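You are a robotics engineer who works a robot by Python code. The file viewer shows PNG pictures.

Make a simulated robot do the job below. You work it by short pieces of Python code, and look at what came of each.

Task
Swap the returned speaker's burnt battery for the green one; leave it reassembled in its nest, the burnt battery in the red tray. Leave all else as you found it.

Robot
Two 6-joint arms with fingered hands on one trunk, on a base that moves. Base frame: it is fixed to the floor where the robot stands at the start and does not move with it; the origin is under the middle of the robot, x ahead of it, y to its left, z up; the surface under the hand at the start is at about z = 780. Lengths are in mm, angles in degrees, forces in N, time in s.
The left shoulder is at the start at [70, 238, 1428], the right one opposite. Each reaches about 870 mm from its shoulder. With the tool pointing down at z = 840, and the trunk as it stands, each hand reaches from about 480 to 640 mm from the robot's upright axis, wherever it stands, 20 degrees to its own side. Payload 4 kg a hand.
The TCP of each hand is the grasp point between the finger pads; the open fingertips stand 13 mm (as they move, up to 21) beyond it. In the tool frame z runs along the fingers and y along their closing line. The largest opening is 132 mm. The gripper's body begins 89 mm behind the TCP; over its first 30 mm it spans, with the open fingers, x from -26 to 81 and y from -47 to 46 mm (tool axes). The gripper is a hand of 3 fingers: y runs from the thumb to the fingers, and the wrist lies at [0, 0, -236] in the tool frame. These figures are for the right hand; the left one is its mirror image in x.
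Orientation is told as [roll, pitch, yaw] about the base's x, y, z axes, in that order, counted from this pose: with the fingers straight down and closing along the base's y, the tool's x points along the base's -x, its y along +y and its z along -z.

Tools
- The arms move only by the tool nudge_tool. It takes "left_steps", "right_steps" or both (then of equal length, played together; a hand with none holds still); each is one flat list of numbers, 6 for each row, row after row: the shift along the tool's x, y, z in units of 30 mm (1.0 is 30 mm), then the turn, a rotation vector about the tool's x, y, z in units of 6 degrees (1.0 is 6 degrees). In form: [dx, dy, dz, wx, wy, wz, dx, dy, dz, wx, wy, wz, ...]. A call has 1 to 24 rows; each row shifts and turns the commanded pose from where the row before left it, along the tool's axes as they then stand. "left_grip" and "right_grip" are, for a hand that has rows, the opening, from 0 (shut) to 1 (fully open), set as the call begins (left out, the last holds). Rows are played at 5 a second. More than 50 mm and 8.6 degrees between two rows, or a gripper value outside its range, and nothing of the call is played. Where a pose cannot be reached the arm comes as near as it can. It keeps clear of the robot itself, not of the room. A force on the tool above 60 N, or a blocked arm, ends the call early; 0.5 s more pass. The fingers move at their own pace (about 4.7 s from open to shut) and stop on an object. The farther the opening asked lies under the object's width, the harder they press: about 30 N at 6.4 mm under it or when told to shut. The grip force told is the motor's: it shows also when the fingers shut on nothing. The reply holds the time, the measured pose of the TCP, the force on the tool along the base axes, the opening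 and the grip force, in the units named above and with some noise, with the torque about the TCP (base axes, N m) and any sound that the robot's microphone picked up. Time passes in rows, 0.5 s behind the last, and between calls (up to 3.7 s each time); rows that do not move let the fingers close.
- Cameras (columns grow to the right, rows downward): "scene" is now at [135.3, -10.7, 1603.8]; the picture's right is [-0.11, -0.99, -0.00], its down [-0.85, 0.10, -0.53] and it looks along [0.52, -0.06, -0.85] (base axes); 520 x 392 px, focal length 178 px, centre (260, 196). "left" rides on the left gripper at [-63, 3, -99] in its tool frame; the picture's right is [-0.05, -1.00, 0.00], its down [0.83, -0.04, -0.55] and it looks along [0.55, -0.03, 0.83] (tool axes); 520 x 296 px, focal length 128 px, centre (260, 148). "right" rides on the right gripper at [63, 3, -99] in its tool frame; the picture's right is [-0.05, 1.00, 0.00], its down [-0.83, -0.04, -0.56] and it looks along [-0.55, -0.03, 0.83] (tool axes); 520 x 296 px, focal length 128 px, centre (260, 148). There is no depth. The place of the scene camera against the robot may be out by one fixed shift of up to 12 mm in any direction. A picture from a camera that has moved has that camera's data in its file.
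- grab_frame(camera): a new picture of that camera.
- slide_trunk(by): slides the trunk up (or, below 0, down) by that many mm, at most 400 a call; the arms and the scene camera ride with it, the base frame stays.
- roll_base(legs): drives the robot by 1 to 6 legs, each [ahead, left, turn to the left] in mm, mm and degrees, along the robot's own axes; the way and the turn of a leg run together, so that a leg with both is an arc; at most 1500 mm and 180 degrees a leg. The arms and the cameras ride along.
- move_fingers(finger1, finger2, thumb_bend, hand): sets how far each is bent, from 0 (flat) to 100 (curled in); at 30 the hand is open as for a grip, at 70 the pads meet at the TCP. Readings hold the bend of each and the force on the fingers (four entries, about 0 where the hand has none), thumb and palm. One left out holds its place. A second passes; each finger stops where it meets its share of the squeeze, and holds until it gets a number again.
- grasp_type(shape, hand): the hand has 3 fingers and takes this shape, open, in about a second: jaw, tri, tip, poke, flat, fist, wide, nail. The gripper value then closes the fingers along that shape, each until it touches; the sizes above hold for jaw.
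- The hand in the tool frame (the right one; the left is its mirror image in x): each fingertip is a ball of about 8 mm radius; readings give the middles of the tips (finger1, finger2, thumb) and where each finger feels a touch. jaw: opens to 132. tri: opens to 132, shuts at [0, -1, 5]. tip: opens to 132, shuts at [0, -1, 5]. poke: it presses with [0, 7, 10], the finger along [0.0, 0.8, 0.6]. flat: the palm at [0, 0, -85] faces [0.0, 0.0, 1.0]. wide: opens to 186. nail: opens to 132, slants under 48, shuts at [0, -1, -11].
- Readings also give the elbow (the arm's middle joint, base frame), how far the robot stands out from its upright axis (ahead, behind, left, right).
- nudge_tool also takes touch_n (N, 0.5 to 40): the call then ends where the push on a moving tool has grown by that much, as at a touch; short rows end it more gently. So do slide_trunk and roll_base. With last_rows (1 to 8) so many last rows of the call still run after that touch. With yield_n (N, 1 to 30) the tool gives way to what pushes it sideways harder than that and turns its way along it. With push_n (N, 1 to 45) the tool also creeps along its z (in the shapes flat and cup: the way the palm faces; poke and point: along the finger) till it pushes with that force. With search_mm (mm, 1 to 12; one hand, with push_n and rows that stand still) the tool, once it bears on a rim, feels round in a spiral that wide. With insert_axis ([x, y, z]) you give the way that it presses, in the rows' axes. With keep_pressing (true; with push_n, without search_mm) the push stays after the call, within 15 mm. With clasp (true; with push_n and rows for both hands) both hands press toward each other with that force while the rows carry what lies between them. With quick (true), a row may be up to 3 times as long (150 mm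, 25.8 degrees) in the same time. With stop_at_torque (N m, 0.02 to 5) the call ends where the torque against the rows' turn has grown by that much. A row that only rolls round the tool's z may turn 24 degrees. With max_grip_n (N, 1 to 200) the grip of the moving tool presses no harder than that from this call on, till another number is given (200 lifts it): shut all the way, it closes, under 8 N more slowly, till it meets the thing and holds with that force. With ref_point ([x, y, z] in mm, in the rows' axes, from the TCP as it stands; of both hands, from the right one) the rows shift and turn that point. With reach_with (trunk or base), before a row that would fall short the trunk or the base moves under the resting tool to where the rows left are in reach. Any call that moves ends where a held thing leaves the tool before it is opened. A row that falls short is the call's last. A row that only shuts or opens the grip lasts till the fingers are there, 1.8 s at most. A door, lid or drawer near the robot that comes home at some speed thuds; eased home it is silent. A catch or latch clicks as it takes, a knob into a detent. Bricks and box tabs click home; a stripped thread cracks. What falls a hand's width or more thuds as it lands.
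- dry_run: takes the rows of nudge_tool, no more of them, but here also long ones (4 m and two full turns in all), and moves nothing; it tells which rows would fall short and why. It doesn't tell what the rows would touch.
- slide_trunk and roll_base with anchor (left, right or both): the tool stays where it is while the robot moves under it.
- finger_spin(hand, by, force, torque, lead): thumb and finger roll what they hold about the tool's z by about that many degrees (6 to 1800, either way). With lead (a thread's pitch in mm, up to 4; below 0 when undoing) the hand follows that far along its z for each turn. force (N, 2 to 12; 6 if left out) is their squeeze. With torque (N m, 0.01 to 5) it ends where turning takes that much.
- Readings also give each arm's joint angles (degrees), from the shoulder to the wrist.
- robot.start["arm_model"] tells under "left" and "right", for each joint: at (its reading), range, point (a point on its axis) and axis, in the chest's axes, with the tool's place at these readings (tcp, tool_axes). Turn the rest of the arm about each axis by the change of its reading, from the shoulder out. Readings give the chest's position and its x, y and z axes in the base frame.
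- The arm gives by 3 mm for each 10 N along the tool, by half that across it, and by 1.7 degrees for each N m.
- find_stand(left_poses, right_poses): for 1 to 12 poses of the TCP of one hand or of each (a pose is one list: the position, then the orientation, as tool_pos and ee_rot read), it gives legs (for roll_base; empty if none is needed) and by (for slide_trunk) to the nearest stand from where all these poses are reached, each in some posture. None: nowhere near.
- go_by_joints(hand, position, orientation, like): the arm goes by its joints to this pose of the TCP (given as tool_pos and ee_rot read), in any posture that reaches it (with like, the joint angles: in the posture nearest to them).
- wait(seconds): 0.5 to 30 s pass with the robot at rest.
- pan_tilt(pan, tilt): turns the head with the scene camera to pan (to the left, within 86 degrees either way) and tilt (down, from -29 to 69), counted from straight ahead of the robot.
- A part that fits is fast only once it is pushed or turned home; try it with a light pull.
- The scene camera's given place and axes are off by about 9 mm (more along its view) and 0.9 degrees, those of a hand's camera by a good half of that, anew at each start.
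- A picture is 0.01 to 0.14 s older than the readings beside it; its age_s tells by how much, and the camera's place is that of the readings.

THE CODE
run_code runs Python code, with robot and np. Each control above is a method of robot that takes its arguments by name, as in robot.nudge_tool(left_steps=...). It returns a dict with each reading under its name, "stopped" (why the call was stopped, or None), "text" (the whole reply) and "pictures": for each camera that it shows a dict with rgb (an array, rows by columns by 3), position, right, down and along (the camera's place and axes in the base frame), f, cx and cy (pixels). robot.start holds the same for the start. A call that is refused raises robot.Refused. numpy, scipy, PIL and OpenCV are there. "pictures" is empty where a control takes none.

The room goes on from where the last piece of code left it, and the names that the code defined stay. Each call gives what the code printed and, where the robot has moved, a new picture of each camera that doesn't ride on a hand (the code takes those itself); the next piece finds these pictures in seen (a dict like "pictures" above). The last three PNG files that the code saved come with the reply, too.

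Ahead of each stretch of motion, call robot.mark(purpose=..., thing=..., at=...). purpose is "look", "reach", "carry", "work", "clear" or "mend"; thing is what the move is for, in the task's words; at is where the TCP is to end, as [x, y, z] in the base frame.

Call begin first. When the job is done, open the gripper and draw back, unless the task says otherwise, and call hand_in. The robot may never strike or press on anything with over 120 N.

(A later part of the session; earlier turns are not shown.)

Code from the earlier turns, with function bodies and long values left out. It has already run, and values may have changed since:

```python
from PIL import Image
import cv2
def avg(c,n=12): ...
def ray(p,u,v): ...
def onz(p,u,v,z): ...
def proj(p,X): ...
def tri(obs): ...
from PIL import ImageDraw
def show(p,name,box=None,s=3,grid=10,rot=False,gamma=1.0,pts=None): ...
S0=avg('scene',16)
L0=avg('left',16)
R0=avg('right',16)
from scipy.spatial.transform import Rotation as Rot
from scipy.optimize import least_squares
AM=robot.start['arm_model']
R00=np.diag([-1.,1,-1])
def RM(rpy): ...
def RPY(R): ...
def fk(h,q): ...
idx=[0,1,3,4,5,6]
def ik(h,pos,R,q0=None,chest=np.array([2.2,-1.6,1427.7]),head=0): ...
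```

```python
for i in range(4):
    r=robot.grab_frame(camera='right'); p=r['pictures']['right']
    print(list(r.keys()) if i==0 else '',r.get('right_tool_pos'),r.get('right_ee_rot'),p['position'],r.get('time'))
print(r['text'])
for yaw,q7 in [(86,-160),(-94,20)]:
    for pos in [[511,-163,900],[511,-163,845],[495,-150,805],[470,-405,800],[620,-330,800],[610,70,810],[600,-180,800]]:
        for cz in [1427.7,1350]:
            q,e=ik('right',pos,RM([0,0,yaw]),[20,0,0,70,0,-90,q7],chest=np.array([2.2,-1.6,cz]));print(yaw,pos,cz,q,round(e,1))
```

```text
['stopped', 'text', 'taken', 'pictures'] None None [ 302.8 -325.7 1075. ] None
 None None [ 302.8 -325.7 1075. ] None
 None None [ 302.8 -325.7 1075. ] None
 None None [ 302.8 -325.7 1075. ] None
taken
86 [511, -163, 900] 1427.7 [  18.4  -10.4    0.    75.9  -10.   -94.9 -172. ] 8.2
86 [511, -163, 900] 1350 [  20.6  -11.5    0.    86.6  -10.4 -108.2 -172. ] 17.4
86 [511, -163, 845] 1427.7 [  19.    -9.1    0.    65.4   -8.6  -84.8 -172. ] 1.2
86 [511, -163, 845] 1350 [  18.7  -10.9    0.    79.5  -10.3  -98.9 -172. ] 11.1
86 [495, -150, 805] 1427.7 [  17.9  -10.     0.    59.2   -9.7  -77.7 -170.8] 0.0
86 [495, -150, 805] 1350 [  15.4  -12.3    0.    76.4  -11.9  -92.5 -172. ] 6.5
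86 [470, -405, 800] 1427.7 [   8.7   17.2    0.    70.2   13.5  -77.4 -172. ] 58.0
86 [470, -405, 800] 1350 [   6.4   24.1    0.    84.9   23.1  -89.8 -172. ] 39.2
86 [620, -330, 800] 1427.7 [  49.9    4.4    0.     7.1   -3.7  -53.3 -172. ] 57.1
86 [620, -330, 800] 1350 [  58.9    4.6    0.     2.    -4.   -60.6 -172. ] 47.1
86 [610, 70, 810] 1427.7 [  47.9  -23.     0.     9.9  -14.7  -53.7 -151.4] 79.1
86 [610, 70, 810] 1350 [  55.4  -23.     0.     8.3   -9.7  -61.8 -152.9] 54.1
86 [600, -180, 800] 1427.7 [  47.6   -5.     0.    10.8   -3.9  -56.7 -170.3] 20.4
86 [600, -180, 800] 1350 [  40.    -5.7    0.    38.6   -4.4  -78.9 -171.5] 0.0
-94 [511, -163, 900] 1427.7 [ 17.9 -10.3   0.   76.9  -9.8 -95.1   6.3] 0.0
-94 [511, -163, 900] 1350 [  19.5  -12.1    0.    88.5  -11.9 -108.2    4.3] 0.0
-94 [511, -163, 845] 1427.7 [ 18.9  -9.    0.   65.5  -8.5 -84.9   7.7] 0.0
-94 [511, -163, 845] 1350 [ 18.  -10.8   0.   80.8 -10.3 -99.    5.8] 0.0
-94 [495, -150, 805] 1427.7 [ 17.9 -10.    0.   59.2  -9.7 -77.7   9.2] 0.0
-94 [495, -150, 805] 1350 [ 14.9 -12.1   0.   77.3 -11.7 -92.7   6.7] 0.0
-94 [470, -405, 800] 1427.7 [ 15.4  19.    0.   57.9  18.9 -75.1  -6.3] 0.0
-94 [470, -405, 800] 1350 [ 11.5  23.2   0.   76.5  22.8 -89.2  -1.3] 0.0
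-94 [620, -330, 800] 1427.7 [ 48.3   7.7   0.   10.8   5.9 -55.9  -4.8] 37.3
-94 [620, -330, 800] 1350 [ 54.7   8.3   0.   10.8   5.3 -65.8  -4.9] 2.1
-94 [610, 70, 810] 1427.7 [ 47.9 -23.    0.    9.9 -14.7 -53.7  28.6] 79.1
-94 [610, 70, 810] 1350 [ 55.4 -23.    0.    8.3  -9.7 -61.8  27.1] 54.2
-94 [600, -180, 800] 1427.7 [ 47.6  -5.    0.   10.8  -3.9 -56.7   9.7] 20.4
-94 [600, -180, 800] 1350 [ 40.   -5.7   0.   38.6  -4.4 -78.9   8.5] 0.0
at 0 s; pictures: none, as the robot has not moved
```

```python
from scipy.spatial.transform import Slerp
LAST=dict(robot.start); LOG=[]
CMD={h:[np.array(robot.start[h+'_tool_pos'],float),RM([0,0,0])] for h in ['left','right']}
def rep(r,h='right',full=False):
    global LAST
    LAST=r; LOG.append({k:v for k,v in r.items() if k!='pictures'})
    if full: print(r['text']); return
    print('t',r.get('time'),'stopped:',r['stopped'])
    print('  ',' | '.join(f"{k}={r.get(h+'_'+k)}" for k in ['tool_pos','ee_rot','contact_force','torque','finger_gap','grip_force','finger forces','fingertips','joint angles']))
    for l in r['text'].split('\n'):
        if l.split(':')[0] not in robot.start: print('   >',l)
def rows_from(p,R,poses):
    out=[]
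    for p2,R2 in poses:
        out+=list(R.T@(p2-p)/30)+list(np.degrees(Rot.from_matrix(R.T@R2).as_rotvec())/6); p,R=p2,R2
    return [float(x) for x in out]
def plan(p0,R0_,wps,step=32,ang=7.5,blend=0.0,ease=True,n=None):
    # wps: list of (pos,R); dense polyline, optional corner smoothing, eased timing
    Ps=[np.array(p0,float)]+[np.array(w[0],float) for w in wps]; Rs=[R0_]+[w[1] for w in wps]
    T=[0]
    for i in range(1,len(Ps)):
        T.append(T[-1]+max(np.linalg.norm(Ps[i]-Ps[i-1])/step,np.degrees(Rot.from_matrix(Rs[i-1].T@Rs[i]).magnitude())/ang,1e-3))
    T=np.array(T);sl=Slerp(T,Rot.from_matrix(np.array(Rs)));Ps=np.array(Ps)
    if n is None: n=int(np.ceil(T[-1]+(1.0 if ease and T[-1]>1.5 else 0)))
    w=np.ones(n)
    if ease and n>2: w[0]=w[-1]=0.5
    ts=np.clip(np.cumsum(w)/w.sum()*T[-1],0,T[-1])
    def pos(t): return np.array([np.interp(t,T,Ps[:,k]) for k in range(3)])
    out=[]
    for t in ts:
        b=min(blend,t,T[-1]-t)
        p=np.mean([pos(t+s) for s in np.linspace(-b,b,9)],0)
        out.append((p,sl(t).as_matrix()))
    return out
def go(h,wps,grip=None,step=32,ang=7.5,blend=0.0,hold=0,dry=False,n=None,ease=True,**kw):
    wps=[(np.array(w[0],float),RM(w[1]) if np.shape(w[1])==(3,) else w[1]) for w in wps]
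    poses=plan(CMD[h][0],CMD[h][1],wps,step,ang,blend,ease,n)
    poses+= [poses[-1]]*hold
    rows=rows_from(CMD[h][0],CMD[h][1],poses)
    if dry:
        r=robot.dry_run(**{h+'_steps':rows}); print(len(poses),'rows',r['text']); return r
    assert len(poses)<=24,len(poses)
    a={h+'_steps':rows}
    if grip is not None: a[h+'_grip']=float(grip)
    r=robot.nudge_tool(**a,**kw)
    CMD[h]=[poses[-1][0].copy(),poses[-1][1].copy()]
    if r['stopped'] or 'push_n' in kw or 'yield_n' in kw: CMD[h][0]=np.array(r[h+'_tool_pos'],float)
    rep(r,h); return r
go('right',[([511,-163,905],[0,0,-94])],dry=True)
robot.mark(purpose='reach',thing="speaker's lid",at=[511,-163,905])
r=go('right',[([511,-163,905],[0,0,-94])])
print(r['pictures'].keys())
R1=avg('right',12);L1=avg('left',8)
print({k:v for k,v in R1.items() if k!='rgb'})
show(R1,'a.png',None,3,grid=20)
show(R1,'b.png',(180,25,340,175),8)
```

```text
14 rows right hand would fall short: row 13, 14 (row 13: the arm would meet the robot's body; short by 8.0 mm and 3.0 degrees; the last pose is in reach with the trunk moved by 50.0 mm; with reach_with the robot looks for a place from which the rows are in reach)
right fingertips at the last pose, as now bent (base frame): [[584.0, -154.0, 902.0], [582.0, -178.0, 902.0], [435.0, -156.0, 903.0]]
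t 3.6 stopped: None
   tool_pos=[496.7, -175.0, 912.7] | ee_rot=[-0.1, 0.2, -86.3] | contact_force=[-0.1, 0.0, -0.9] | torque=[-0.02, -0.05, 0.03] | finger_gap=131.7 | grip_force=0.1 | finger forces=[0.1, 0.0, 0.0, 0.0, 0.0, 0.1] | fingertips=[[11.9, 74.2, 4.9], [-12.2, 74.2, 5.3], [-0.4, -75.0, 4.9]] | joint angles=[14.7, -9.5, 0.0, 84.4, -9.3, -99.1, -2.8]
   > right hand out of reach, approached as far as the arm can: row 13 (row 13: the arm would meet the robot's body; short by 10.0 mm and 4.0 degrees)
   > right joints allow a turn about the tool's z of: [170.0, -170.0]
dict_keys([])
{'position': array([ 497.5, -110.3, 1012.4]), 'right': array([ 1.,  0., -0.]), 'down': array([ 0. , -0.8,  0.6]), 'along': array([ 0. , -0.6, -0.8]), 'f': 127.5, 'cx': 260.0, 'cy': 148.0, 'age_s': 0.129}
at 4 s; pictures: scene, a.png, b.png
```

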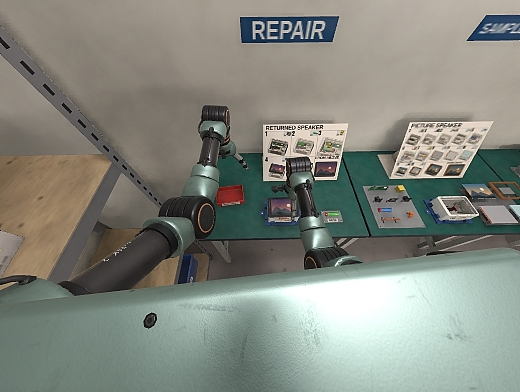

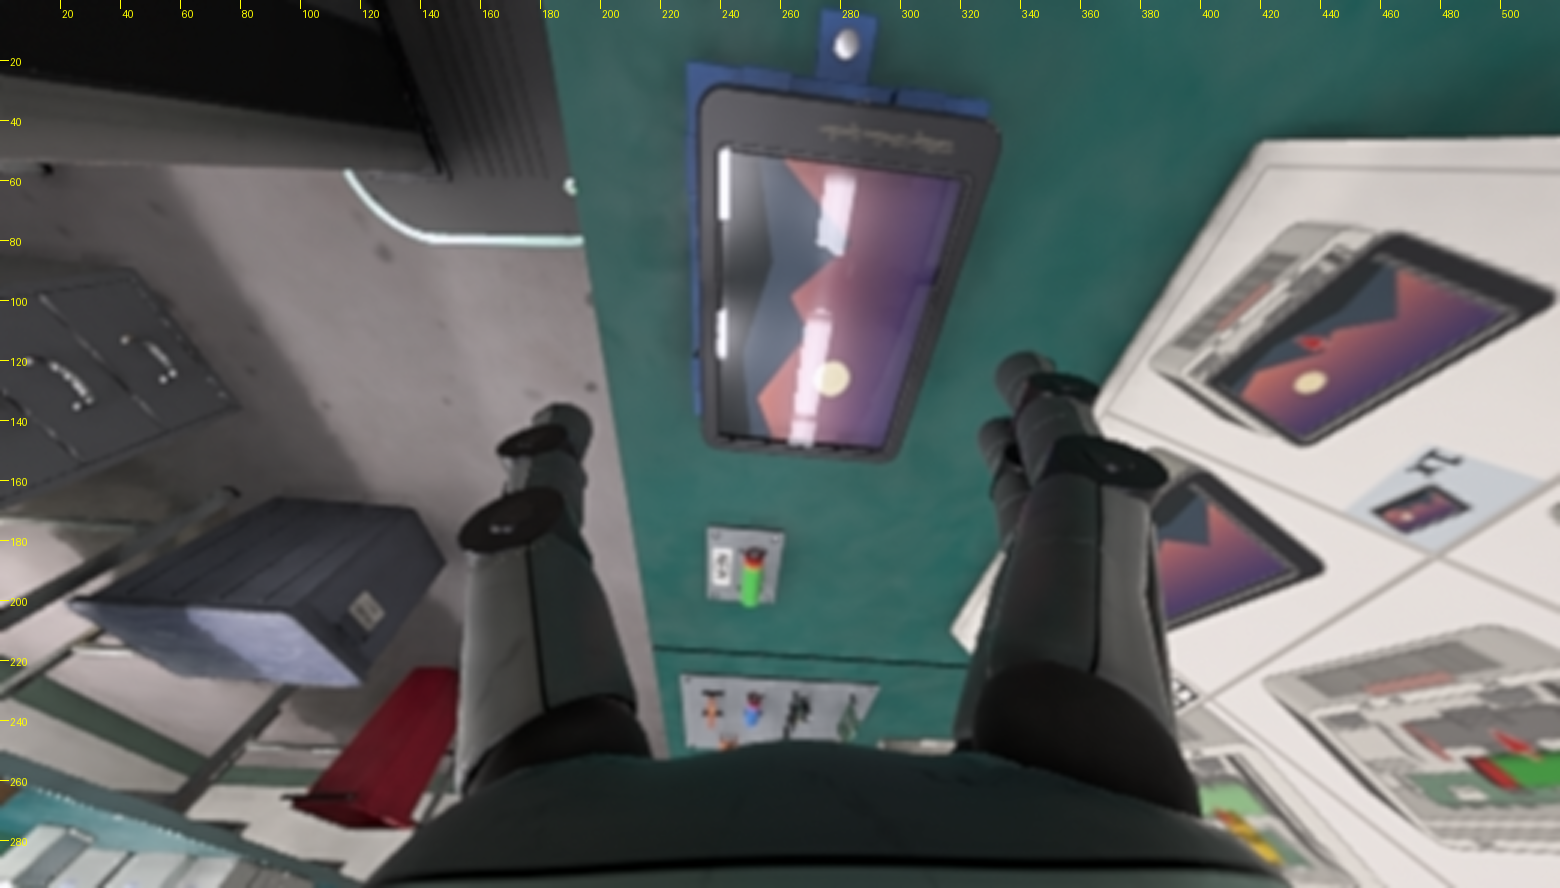

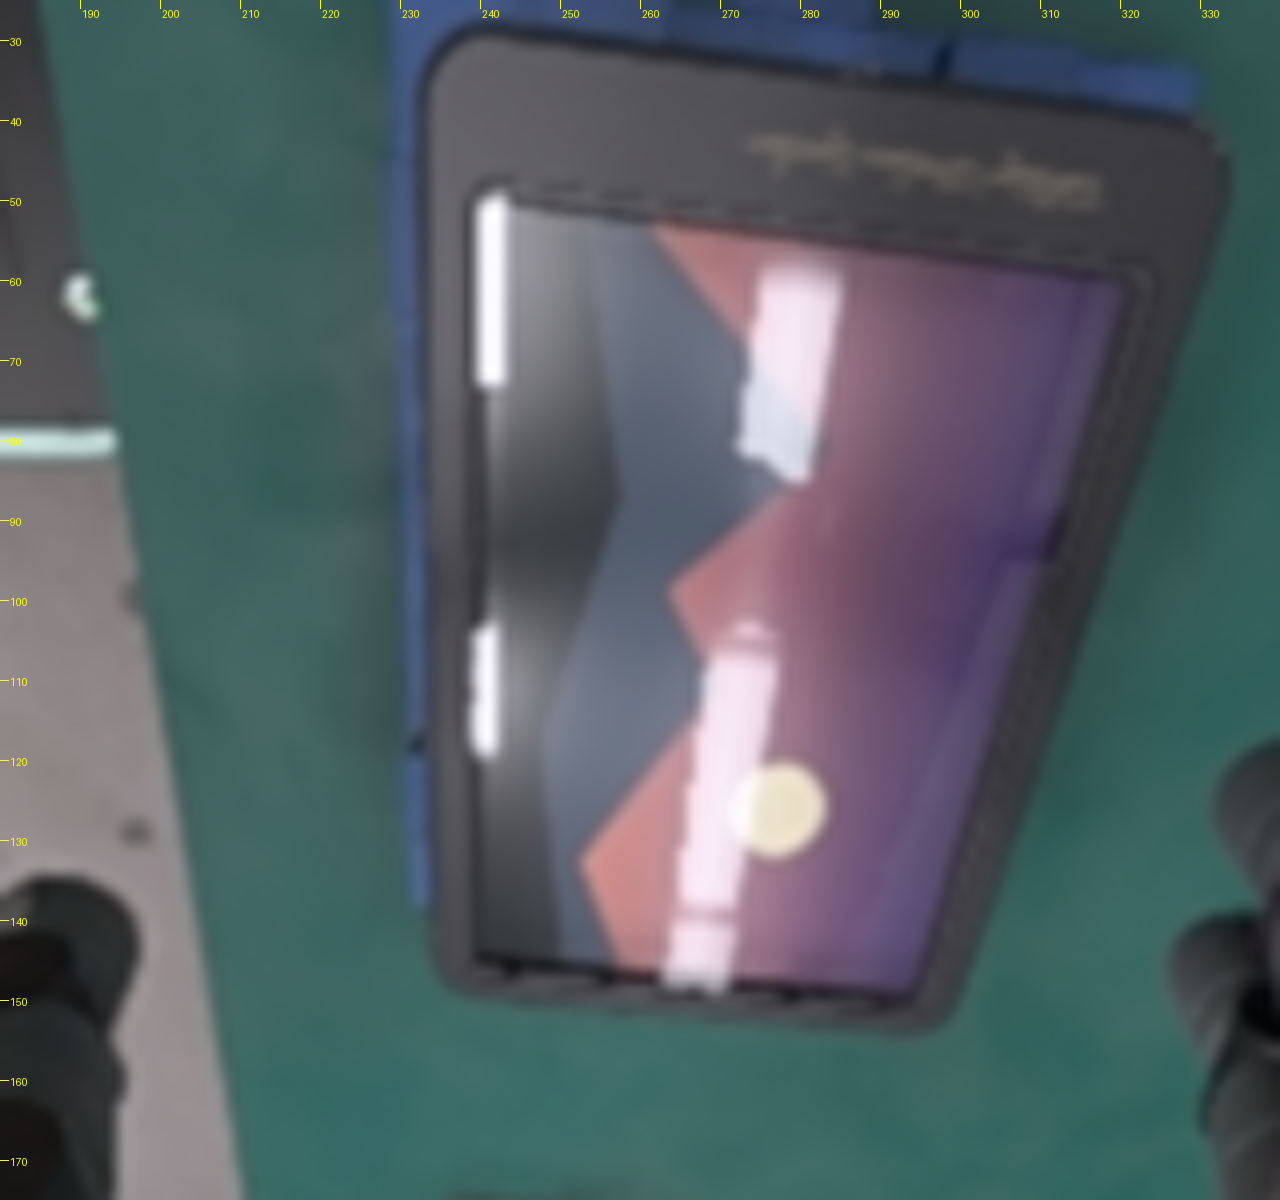

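```python
S1=avg('scene',12)
show(L1,'a.png',None,3,grid=20)
show(R1,'b.png',(215,0,345,70),11)
show(R1,'c.png',(220,165,290,215),18,grid=5)
np.set_printoptions(precision=4)
for p in [R0,R1,L0,L1]: print({k:v for k,v in p.items() if k!='rgb'})
np.set_printoptions(precision=1)
print(LAST['text'])
```

```text
{'position': array([ 302.8, -325.7, 1075. ]), 'right': array([0.0525, 0.9986, 0.0012]), 'down': array([ 0.832 , -0.0445,  0.553 ]), 'along': array([ 0.5523, -0.028 , -0.8332]), 'f': 127.5, 'cx': 260.0, 'cy': 148.0, 'age_s': 0.118}
{'position': array([ 497.5, -110.3, 1012.4]), 'right': array([ 0.9999,  0.0118, -0.0032]), 'down': array([ 0.0116, -0.8313,  0.5557]), 'along': array([ 0.0039, -0.5557, -0.8314]), 'f': 127.5, 'cx': 260.0, 'cy': 148.0, 'age_s': 0.129}
{'position': array([ 679.3,   76.9, 1134.7]), 'right': array([ 0.0515, -0.9987, -0.0011]), 'down': array([-0.8307, -0.0434,  0.5551]), 'along': array([-0.5544, -0.0278, -0.8317]), 'f': 127.5, 'cx': 260.0, 'cy': 148.0, 'age_s': 0.126}
{'position': array([ 679.4,   77.4, 1134.4]), 'right': array([ 0.0514, -0.9987, -0.0012]), 'down': array([-0.8299, -0.0434,  0.5563]), 'along': array([-0.5556, -0.0277, -0.8309]), 'f': 127.5, 'cx': 260.0, 'cy': 148.0, 'age_s': 0.104}
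time: 3.6
left_tool_pos: [616.3, 74.3, 1032.4]
left_ee_rot: [0.1, 0.0, -0.1]
left_contact_force: [0.7, 0.2, 0.4]
left_torque: [-0.02, 0.0, 0.0]
left_finger_gap: 131.9
left_grip_force: 0.0
left_shape: jaw
left_bend: [30.0, 30.0, 30.0]
left_finger forces: [0.1, 0.0, 0.1, 0.0, 0.0, 0.0]
left_fingertips: [[-11.5, 73.6, 5.5], [12.2, 73.9, 5.3], [-0.2, -74.5, 3.4]]
left_joint angles: [44.7, -18.4, 0.0, 56.5, -13.4, -102.4, 100.3]
left_elbow: [306.2, 135.5, 1231.5]
right_tool_pos: [496.7, -175.0, 912.7]
right_ee_rot: [-0.1, 0.2, -86.3]
right_contact_force: [-0.1, 0.0, -0.9]
right_torque: [-0.02, -0.05, 0.03]
right_finger_gap: 131.7
right_grip_force: 0.1
right_shape: jaw
right_bend: [30.0, 30.0, 30.0]
right_finger forces: [0.1, 0.0, 0.0, 0.0, 0.0, 0.1]
right_fingertips: [[11.9, 74.2, 4.9], [-12.2, 74.2, 5.3], [-0.4, -75.0, 4.9]]
right_joint angles: [14.7, -9.5, 0.0, 84.4, -9.3, -99.1, -2.8]
right_elbow: [177.9, -184.5, 1127.6]
right hand out of reach, approached as far as the arm can: row 13 (row 13: the arm would meet the robot's body; short by 10.0 mm and 4.0 degrees)
right joints allow a turn about the tool's z of: [170.0, -170.0]
trunk travel left (down, up): [-873.0, 67.0]
robot x, y, heading: [-1.3, 1.5, -0.0]
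stands out: [704.0, 235.0, 307.0, 301.0]
chest position: [4.9, -0.1, 1426.3]
chest axes: [[1.0, 0.0, -0.0031], [0.0, 1.0, 0.0002], [0.0031, -0.0002, 1.0]]
head pan, tilt: [-6.4, 58.1]
at 4 s; pictures: a.png, b.png, c.png
```

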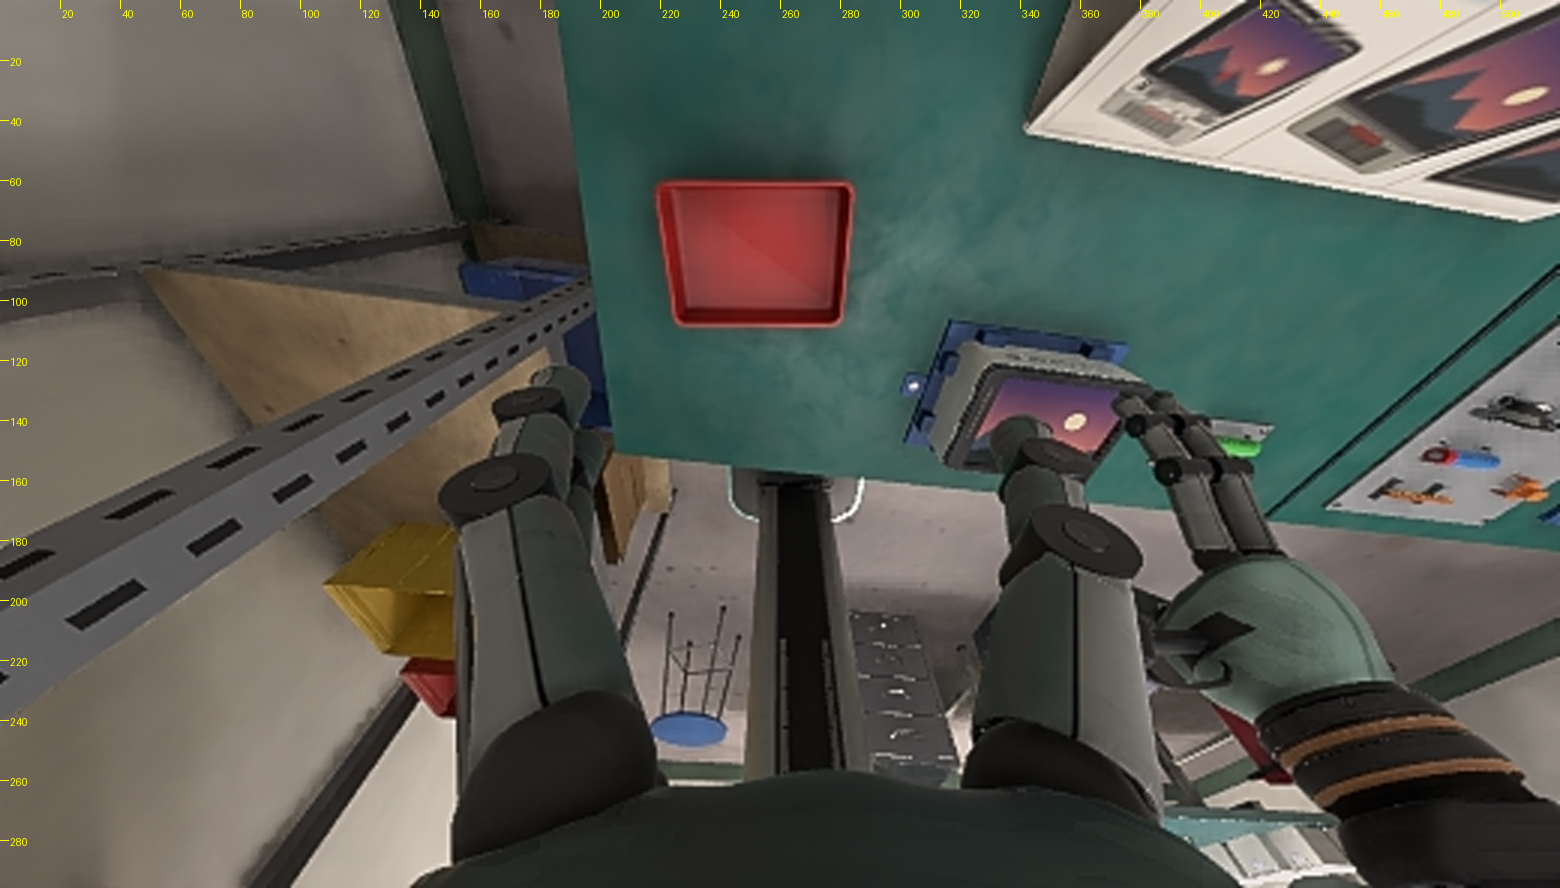

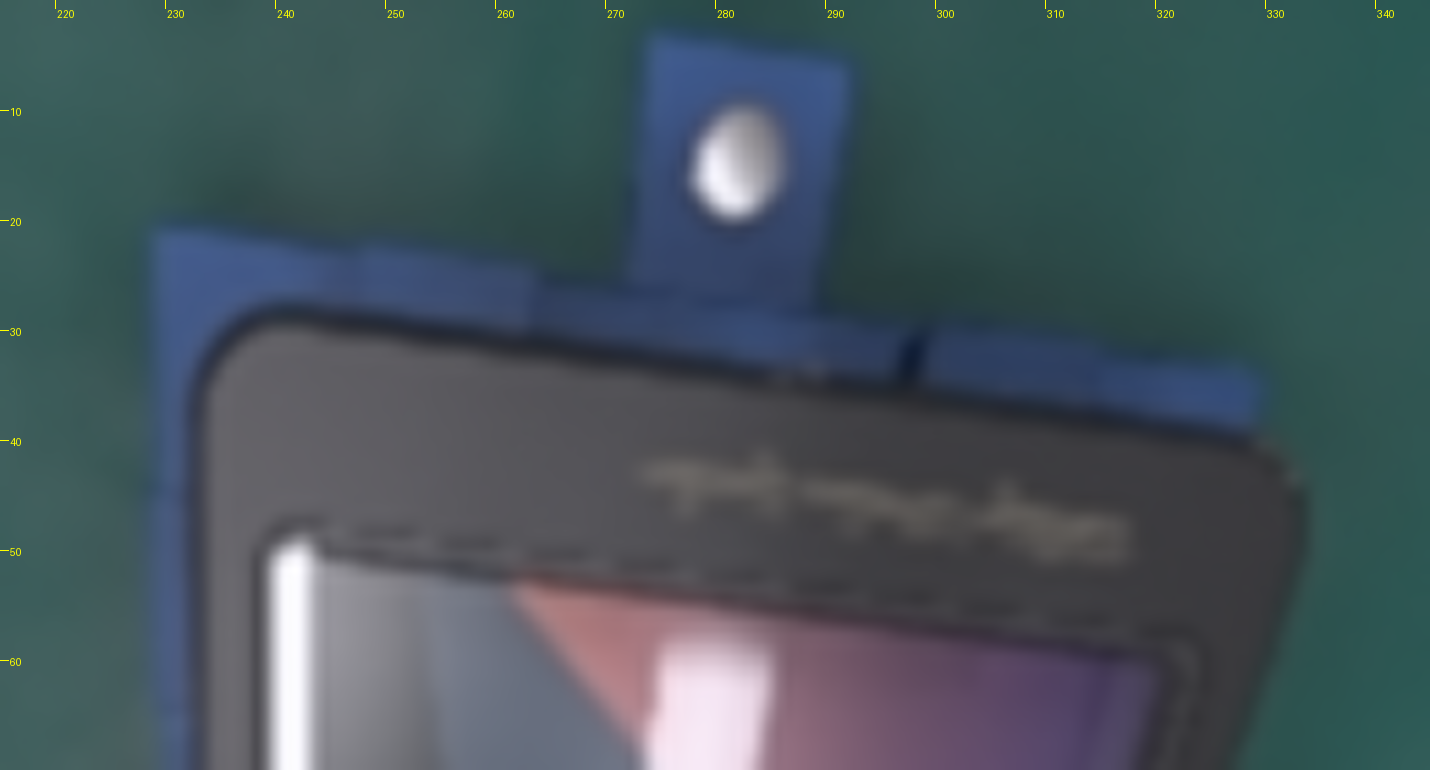

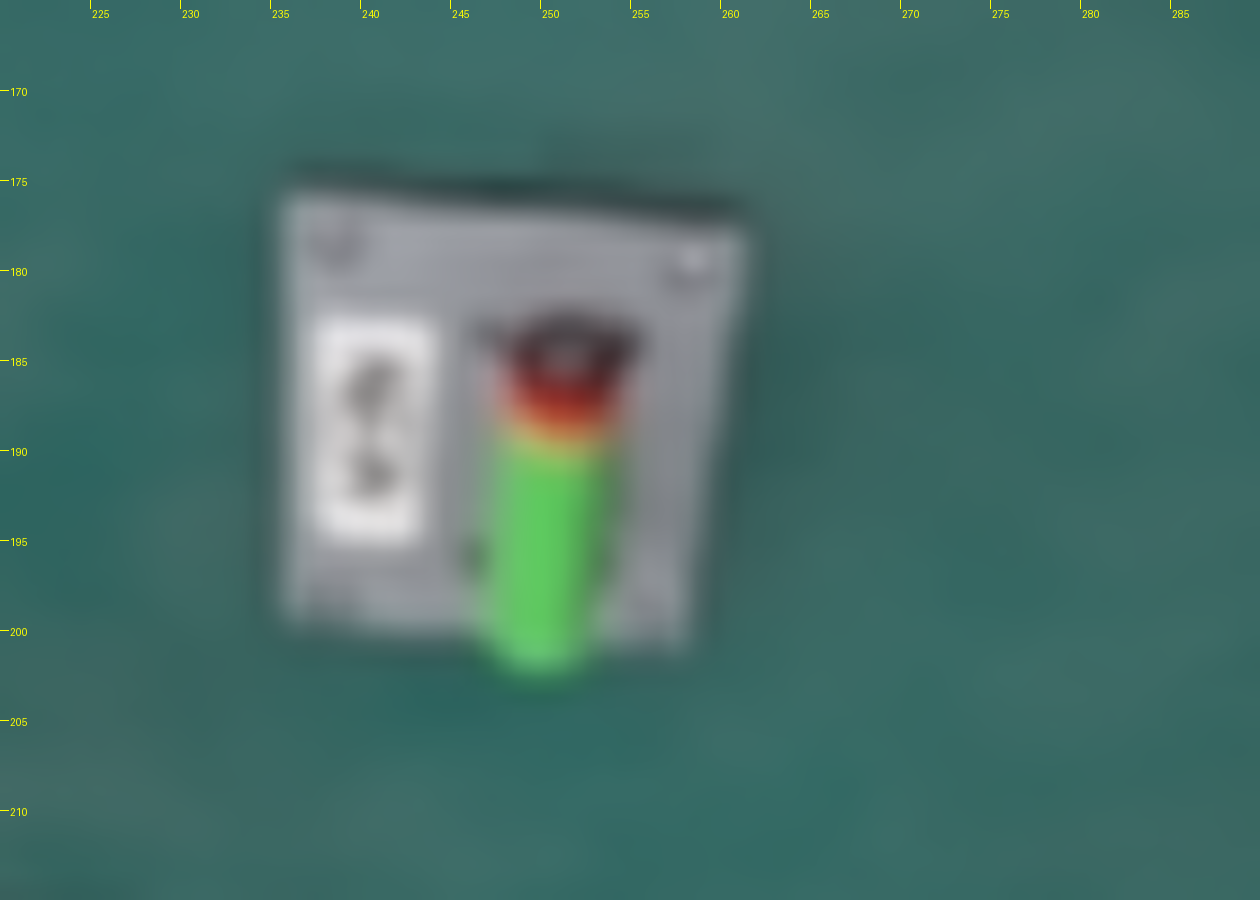

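```python
def bearing(p,u,v):
    d=ray(p,u,v);return p['position'][:2],d[:2]/np.linalg.norm(d[:2])
a,da=bearing(L1,20,200);b,db=bearing(S0,80,122)
t=np.linalg.solve(np.c_[da,-db],b-a);print('post',a+da*t[0])
for p,c in [(S0,'scene'),(S1,'scene'),(L0,'left'),(L1,'left'),(R0,'right'),(R1,'right')]: p['cam']=c
OBS={'sun':[(S0,288.4,205.2),(L0,358.2,140.7),(R0,321,166.3),(R1,276.8,126.2)],
'screwL':[(S0,262.3,213.3),(L0,304.4,128.8),(R1,282.2,14.5)],
'screwR':[(S0,301,212.3),(R0,288.3,148)],
'pNL':[(L0,382.5,154.8),(R0,252.9,128),(R1,235.5,175.5)],
'pFL':[(L0,396,138.5),(R0,252.7,149.3),(R1,261.7,177.5)],
'pFR':[(L0,424.5,142),(R0,216.3,148.2),(R1,258,201.3)],
'pNR':[(L0,409.5,157.7),(R0,212.4,126.5),(R1,235.5,199.8)],
'nNL':[(L0,302,148),(R1,228.7,20.3),(S0,265,225)],
'nFL':[(L0,317,107),(R1,330,33.3)],
'nFR':[(L0,376.5,114.5),(R0,288.7,167.5)],
'nNR':[(R0,297.3,127),(S0,300.8,224),(R1,231.5,138.3)],
'valley':[(R1,252.3,133),(R0,319,154.5),(S0,292,211.8)],
'picFL':[(R1,320.5,60),(L0,335.3,125.5),(S0,271,199.5)],
'cardL':[(L0,340.6,44.5),(S0,263,181),(R1,419,47.3)],
'cardR':[(L0,508,74),(S0,337,180),(R0,215.5,191.5),(R1,317,210.5)]}
CAL={c:np.zeros(6) for c in ['scene','left','right']}
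def cor(p,x=None):
    x=CAL[p['cam']] if x is None else x
    A=np.c_[p['right'],p['down'],p['along']];B=A@Rot.from_rotvec(np.radians(x[3:])).as_matrix()
    q=dict(p);q['position']=p['position']+A@x[:3];q['right'],q['down'],q['along']=B.T;return q
def bundle(extra=None,verbose=True):
    names=list(OBS);X0=np.array([tri(OBS[n])[0] for n in names]);cs=['scene','left','right']
    def f(x):
        cal={c:x[6*i:6*i+6] for i,c in enumerate(cs)};X=x[18:].reshape(-1,3);res=[]
        for n,Xi in zip(names,X):
            for p,u,v in OBS[n]: res+=list((proj(cor(p,cal[p['cam']]),Xi)-[u,v])/0.4)
        res+=list(cal['scene']/[9,9,10,.6,.6,.6])+list(cal['left']/[3,3,4,.35,.35,.35])+list(cal['right']/[3,3,4,.35,.35,.35])
        if extra: res+=list(extra(cal,dict(zip(names,X))))
        return np.array(res)
    s=least_squares(f,np.r_[np.zeros(18),X0.ravel()],loss='soft_l1')
    sd=np.sqrt(np.diag(np.linalg.inv(s.jac.T@s.jac)))
    for i,c in enumerate(cs): CAL[c]=s.x[6*i:6*i+6];print(c,np.round(CAL[c],2).tolist(),np.round(sd[6*i:6*i+6],2).tolist())
    X=dict(zip(names,s.x[18:].reshape(-1,3)))
    if verbose:
        for n in names: print(n,X[n],[np.round(proj(cor(p),X[n])-[u,v],1).tolist() for p,u,v in OBS[n]])
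    return X
X=bundle()
# tool pose out of a hand picture
def camR(c):
    p={'right':R0,'left':L0}[c];Rt=RM(robot.start[c+'_ee_rot']);return Rt.T@np.c_[p['right'],p['down'],p['along']]
print(np.round(camR('right'),4).tolist()); print(np.round(RM([-0.1,.2,-86.3]).T@np.c_[R1['right'],R1['down'],R1['along']],4).tolist())
def toolpose(p):
    c=p['cam'];Rt=np.c_[p['right'],p['down'],p['along']]@camR(c).T
    return p['position']-Rt@np.array([63 if c=='right' else -63,3,-99]),Rt
tp,tR=toolpose(R1);print(tp,RPY(tR))
tips=[tp+tR@np.array(t) for t in LAST['right_fingertips']]
show(cor(R1),'a.png',(160,105,370,185),7,pts=tips)
show(cor(L1),'b.png',(355,115,425,175),16,grid=5,pts=tips)
```

```text
post [530.8 352.4]
scene [0.27, 6.5, 1.59, -0.36, -0.12, -0.13] [5.86, 7.6, 6.79, 0.48, 0.37, 0.4]
left [0.4, -1.64, 0.31, -0.4, -0.18, 0.1] [2.55, 2.78, 3.08, 0.35, 0.25, 0.26]
right [-0.72, 3.52, -0.21, -0.14, -0.02, -0.25] [1.26, 2.5, 2.68, 0.27, 0.23, 0.28]
sun [ 521.2 -189.2  844.3] [[-0.0, 0.1], [0.1, -0.1], [0.1, 0.0], [-0.0, 0.0]]
screwL [522.4 -62.7 787.4] [[-0.2, -0.4], [0.2, -0.2], [-0.2, -0.0]]
screwR [ 504.4 -258.7  784.8] [[-0.0, 0.2], [-0.0, 0.1]]
pNL [ 438.1 -351.   786.9] [[-0.0, 0.2], [0.1, -0.2], [0.3, 0.1]]
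pFL [ 502.9 -356.7  786.2] [[0.2, -0.1], [0.1, 0.0], [-0.3, -0.2]]
pFR [ 494.3 -456.3  786.1] [[0.4, 0.1], [0.1, -0.0], [-0.2, -0.6]]
pNR [ 429.5 -450.3  788. ] [[-0.2, 0.6], [-0.1, 0.1], [0.4, -0.1]]
nNL [455.2 -69.6 790.7] [[-0.1, 0.0], [-0.0, 0.0], [0.1, -0.1]]
nFL [587.6 -79.8 789.4] [[0.1, -0.0], [-0.0, -0.0]]
nFR [ 574.4 -252.4  786.6] [[0.1, -0.0], [0.1, -0.1]]
nNR [ 440.  -242.1  789.4] [[0.1, -0.0], [-0.0, 0.3], [0.1, 0.1]]
valley [ 485.6 -201.1  843.5] [[-0.0, -0.1], [0.0, 0.0], [0.3, -0.0]]
picFL [ 561.1 -110.1  847.2] [[0.1, 0.1], [-0.3, 0.1], [-0.1, -0.1]]
cardL [718.8 -92.1 785.4] [[0.0, -0.0], [0.3, 0.2], [0.0, -0.0]]
cardR [ 684.8 -507.3  785. ] [[-0.3, -0.1], [-0.2, -0.4], [-0.4, 1.1], [-0.2, 0.2]]
[[-0.0525, -0.831, -0.5538], [0.9986, -0.0455, -0.0265], [-0.003, -0.5544, 0.8323]]
[[-0.0528, -0.8284, -0.5577], [0.9986, -0.043, -0.0305], [0.0013, -0.5585, 0.8295]]
[ 497.9 -173.5  913.5] [ -0.4  -0.1 -86.3]
at 4 s; pictures: a.png, b.png
```

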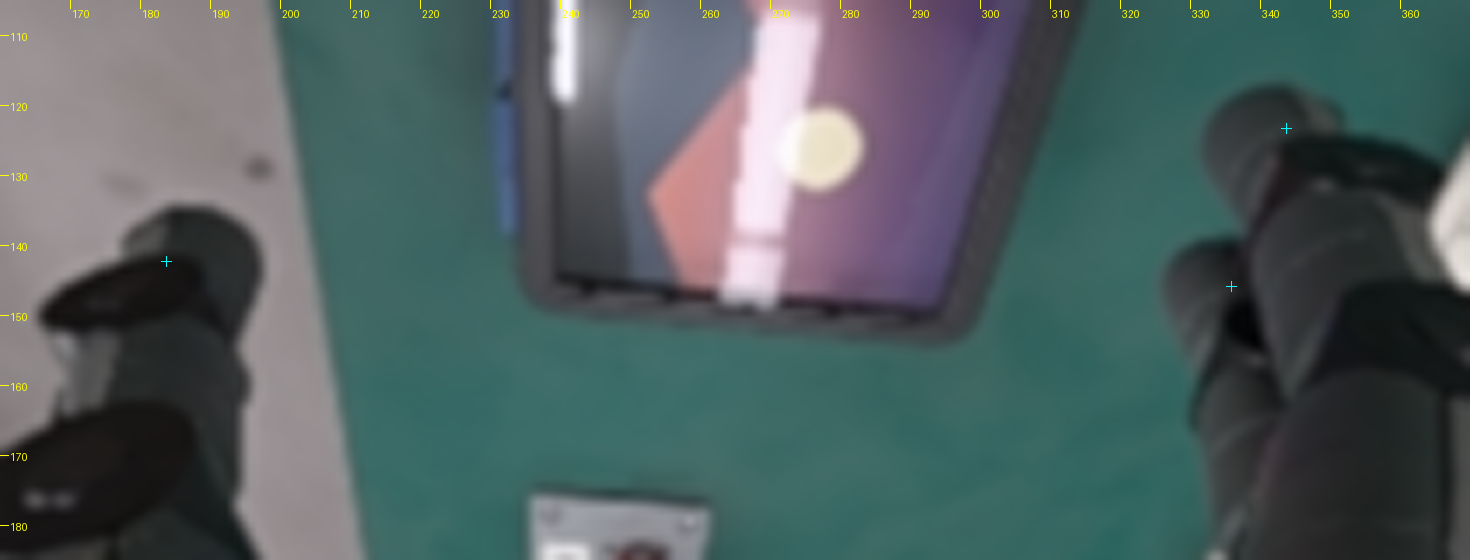

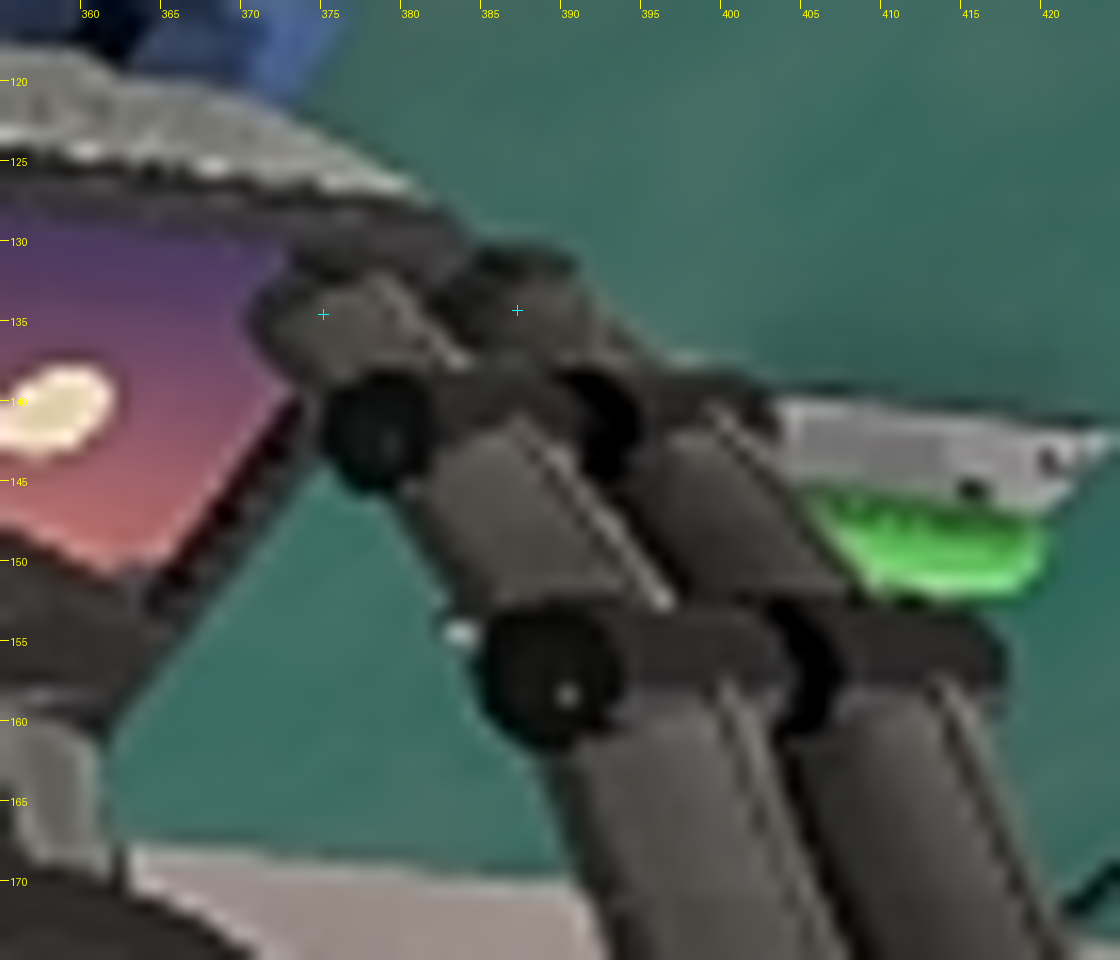

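```python
def frame(c,yaw):
    a=np.radians(yaw);return np.array([c[0],c[1],0.]),np.array([np.cos(a),np.sin(a),0]),np.array([-np.sin(a),np.cos(a),0])
def warp(p,o,eu,ev,ur,vr,s=8,gamma=1.0,step=10,lines=True):
    # picture resampled on plane o+u*eu+v*ev ; columns run ur[0]->ur[1], rows vr[0]->vr[1]
    q=cor(p);W=int(abs(ur[1]-ur[0])*s);H=int(abs(vr[1]-vr[0])*s)
    U,V=np.meshgrid(ur[0]+(np.arange(W)+.5)/W*(ur[1]-ur[0]),vr[0]+(np.arange(H)+.5)/H*(vr[1]-vr[0]))
    Xs=o+U[...,None]*eu+V[...,None]*ev;uv=proj(q,Xs.reshape(-1,3)).reshape(H,W,2)-.5
    a=255*(np.clip(q['rgb'],0,255)/255)**gamma
    im=cv2.remap(a.astype(np.float32),uv[...,0].astype(np.float32),uv[...,1].astype(np.float32),cv2.INTER_CUBIC)
    im=Image.fromarray(np.clip(im,0,255).astype(np.uint8));d=ImageDraw.Draw(im)
    us=np.arange(np.ceil(min(ur)/step)*step,max(ur),step);vs=np.arange(np.ceil(min(vr)/step)*step,max(vr),step)
    for u in us:
        x=(u-ur[0])/(ur[1]-ur[0])*W;d.text((x+2,2),'%d'%u,fill=(255,255,0))
        for v in vs:
            y=(v-vr[0])/(vr[1]-vr[0])*H
            if lines: d.line([x-2,y,x+2,y],fill=(0,255,255));d.line([x,y-2,x,y+2],fill=(0,255,255))
    for v in vs:
        y=(v-vr[0])/(vr[1]-vr[0])*H;d.text((2,y-5),'%d'%v,fill=(255,255,0))
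    return im
def top(p,c,yaw,z,hw=90,hh=70,s=8,**k):
    o,ex,ey=frame(c,yaw);return warp(p,o+[0,0,z],ey,ex,(hw,-hw),(hh,-hh),s,**k)
def stack(ims,name,vert=True):
    W=max(i.width for i in ims) if vert else sum(i.width for i in ims);H=sum(i.height for i in ims) if vert else max(i.height for i in ims)
    o=Image.new('RGB',(W,H));t=0
    for i in ims:
        o.paste(i,(0,t) if vert else (t,0));t+=i.height if vert else i.width
    o.save(name)
C=[514,-160.5];YAW=-4.9
top(R1,C,YAW,846.5).save('a.png')
o,ex,ey=frame(C,YAW);ez=np.array([0,0,1.])
stack([warp(L0,o+71*ey,ex,ez,(70,-70),(865,780),7),warp(R0,o-71*ey,ex,ez,(-70,70),(865,780),7,gamma=.7)],'b.png')
stack([warp(L0,o+51*ex,ey,ez,(90,-90),(865,780),6),warp(R0,o-51*ex,ey,ez,(90,-90),(865,780),6,gamma=.7)],'c.png')
```

```text
at 4 s; pictures: a.png, b.png, c.png
```

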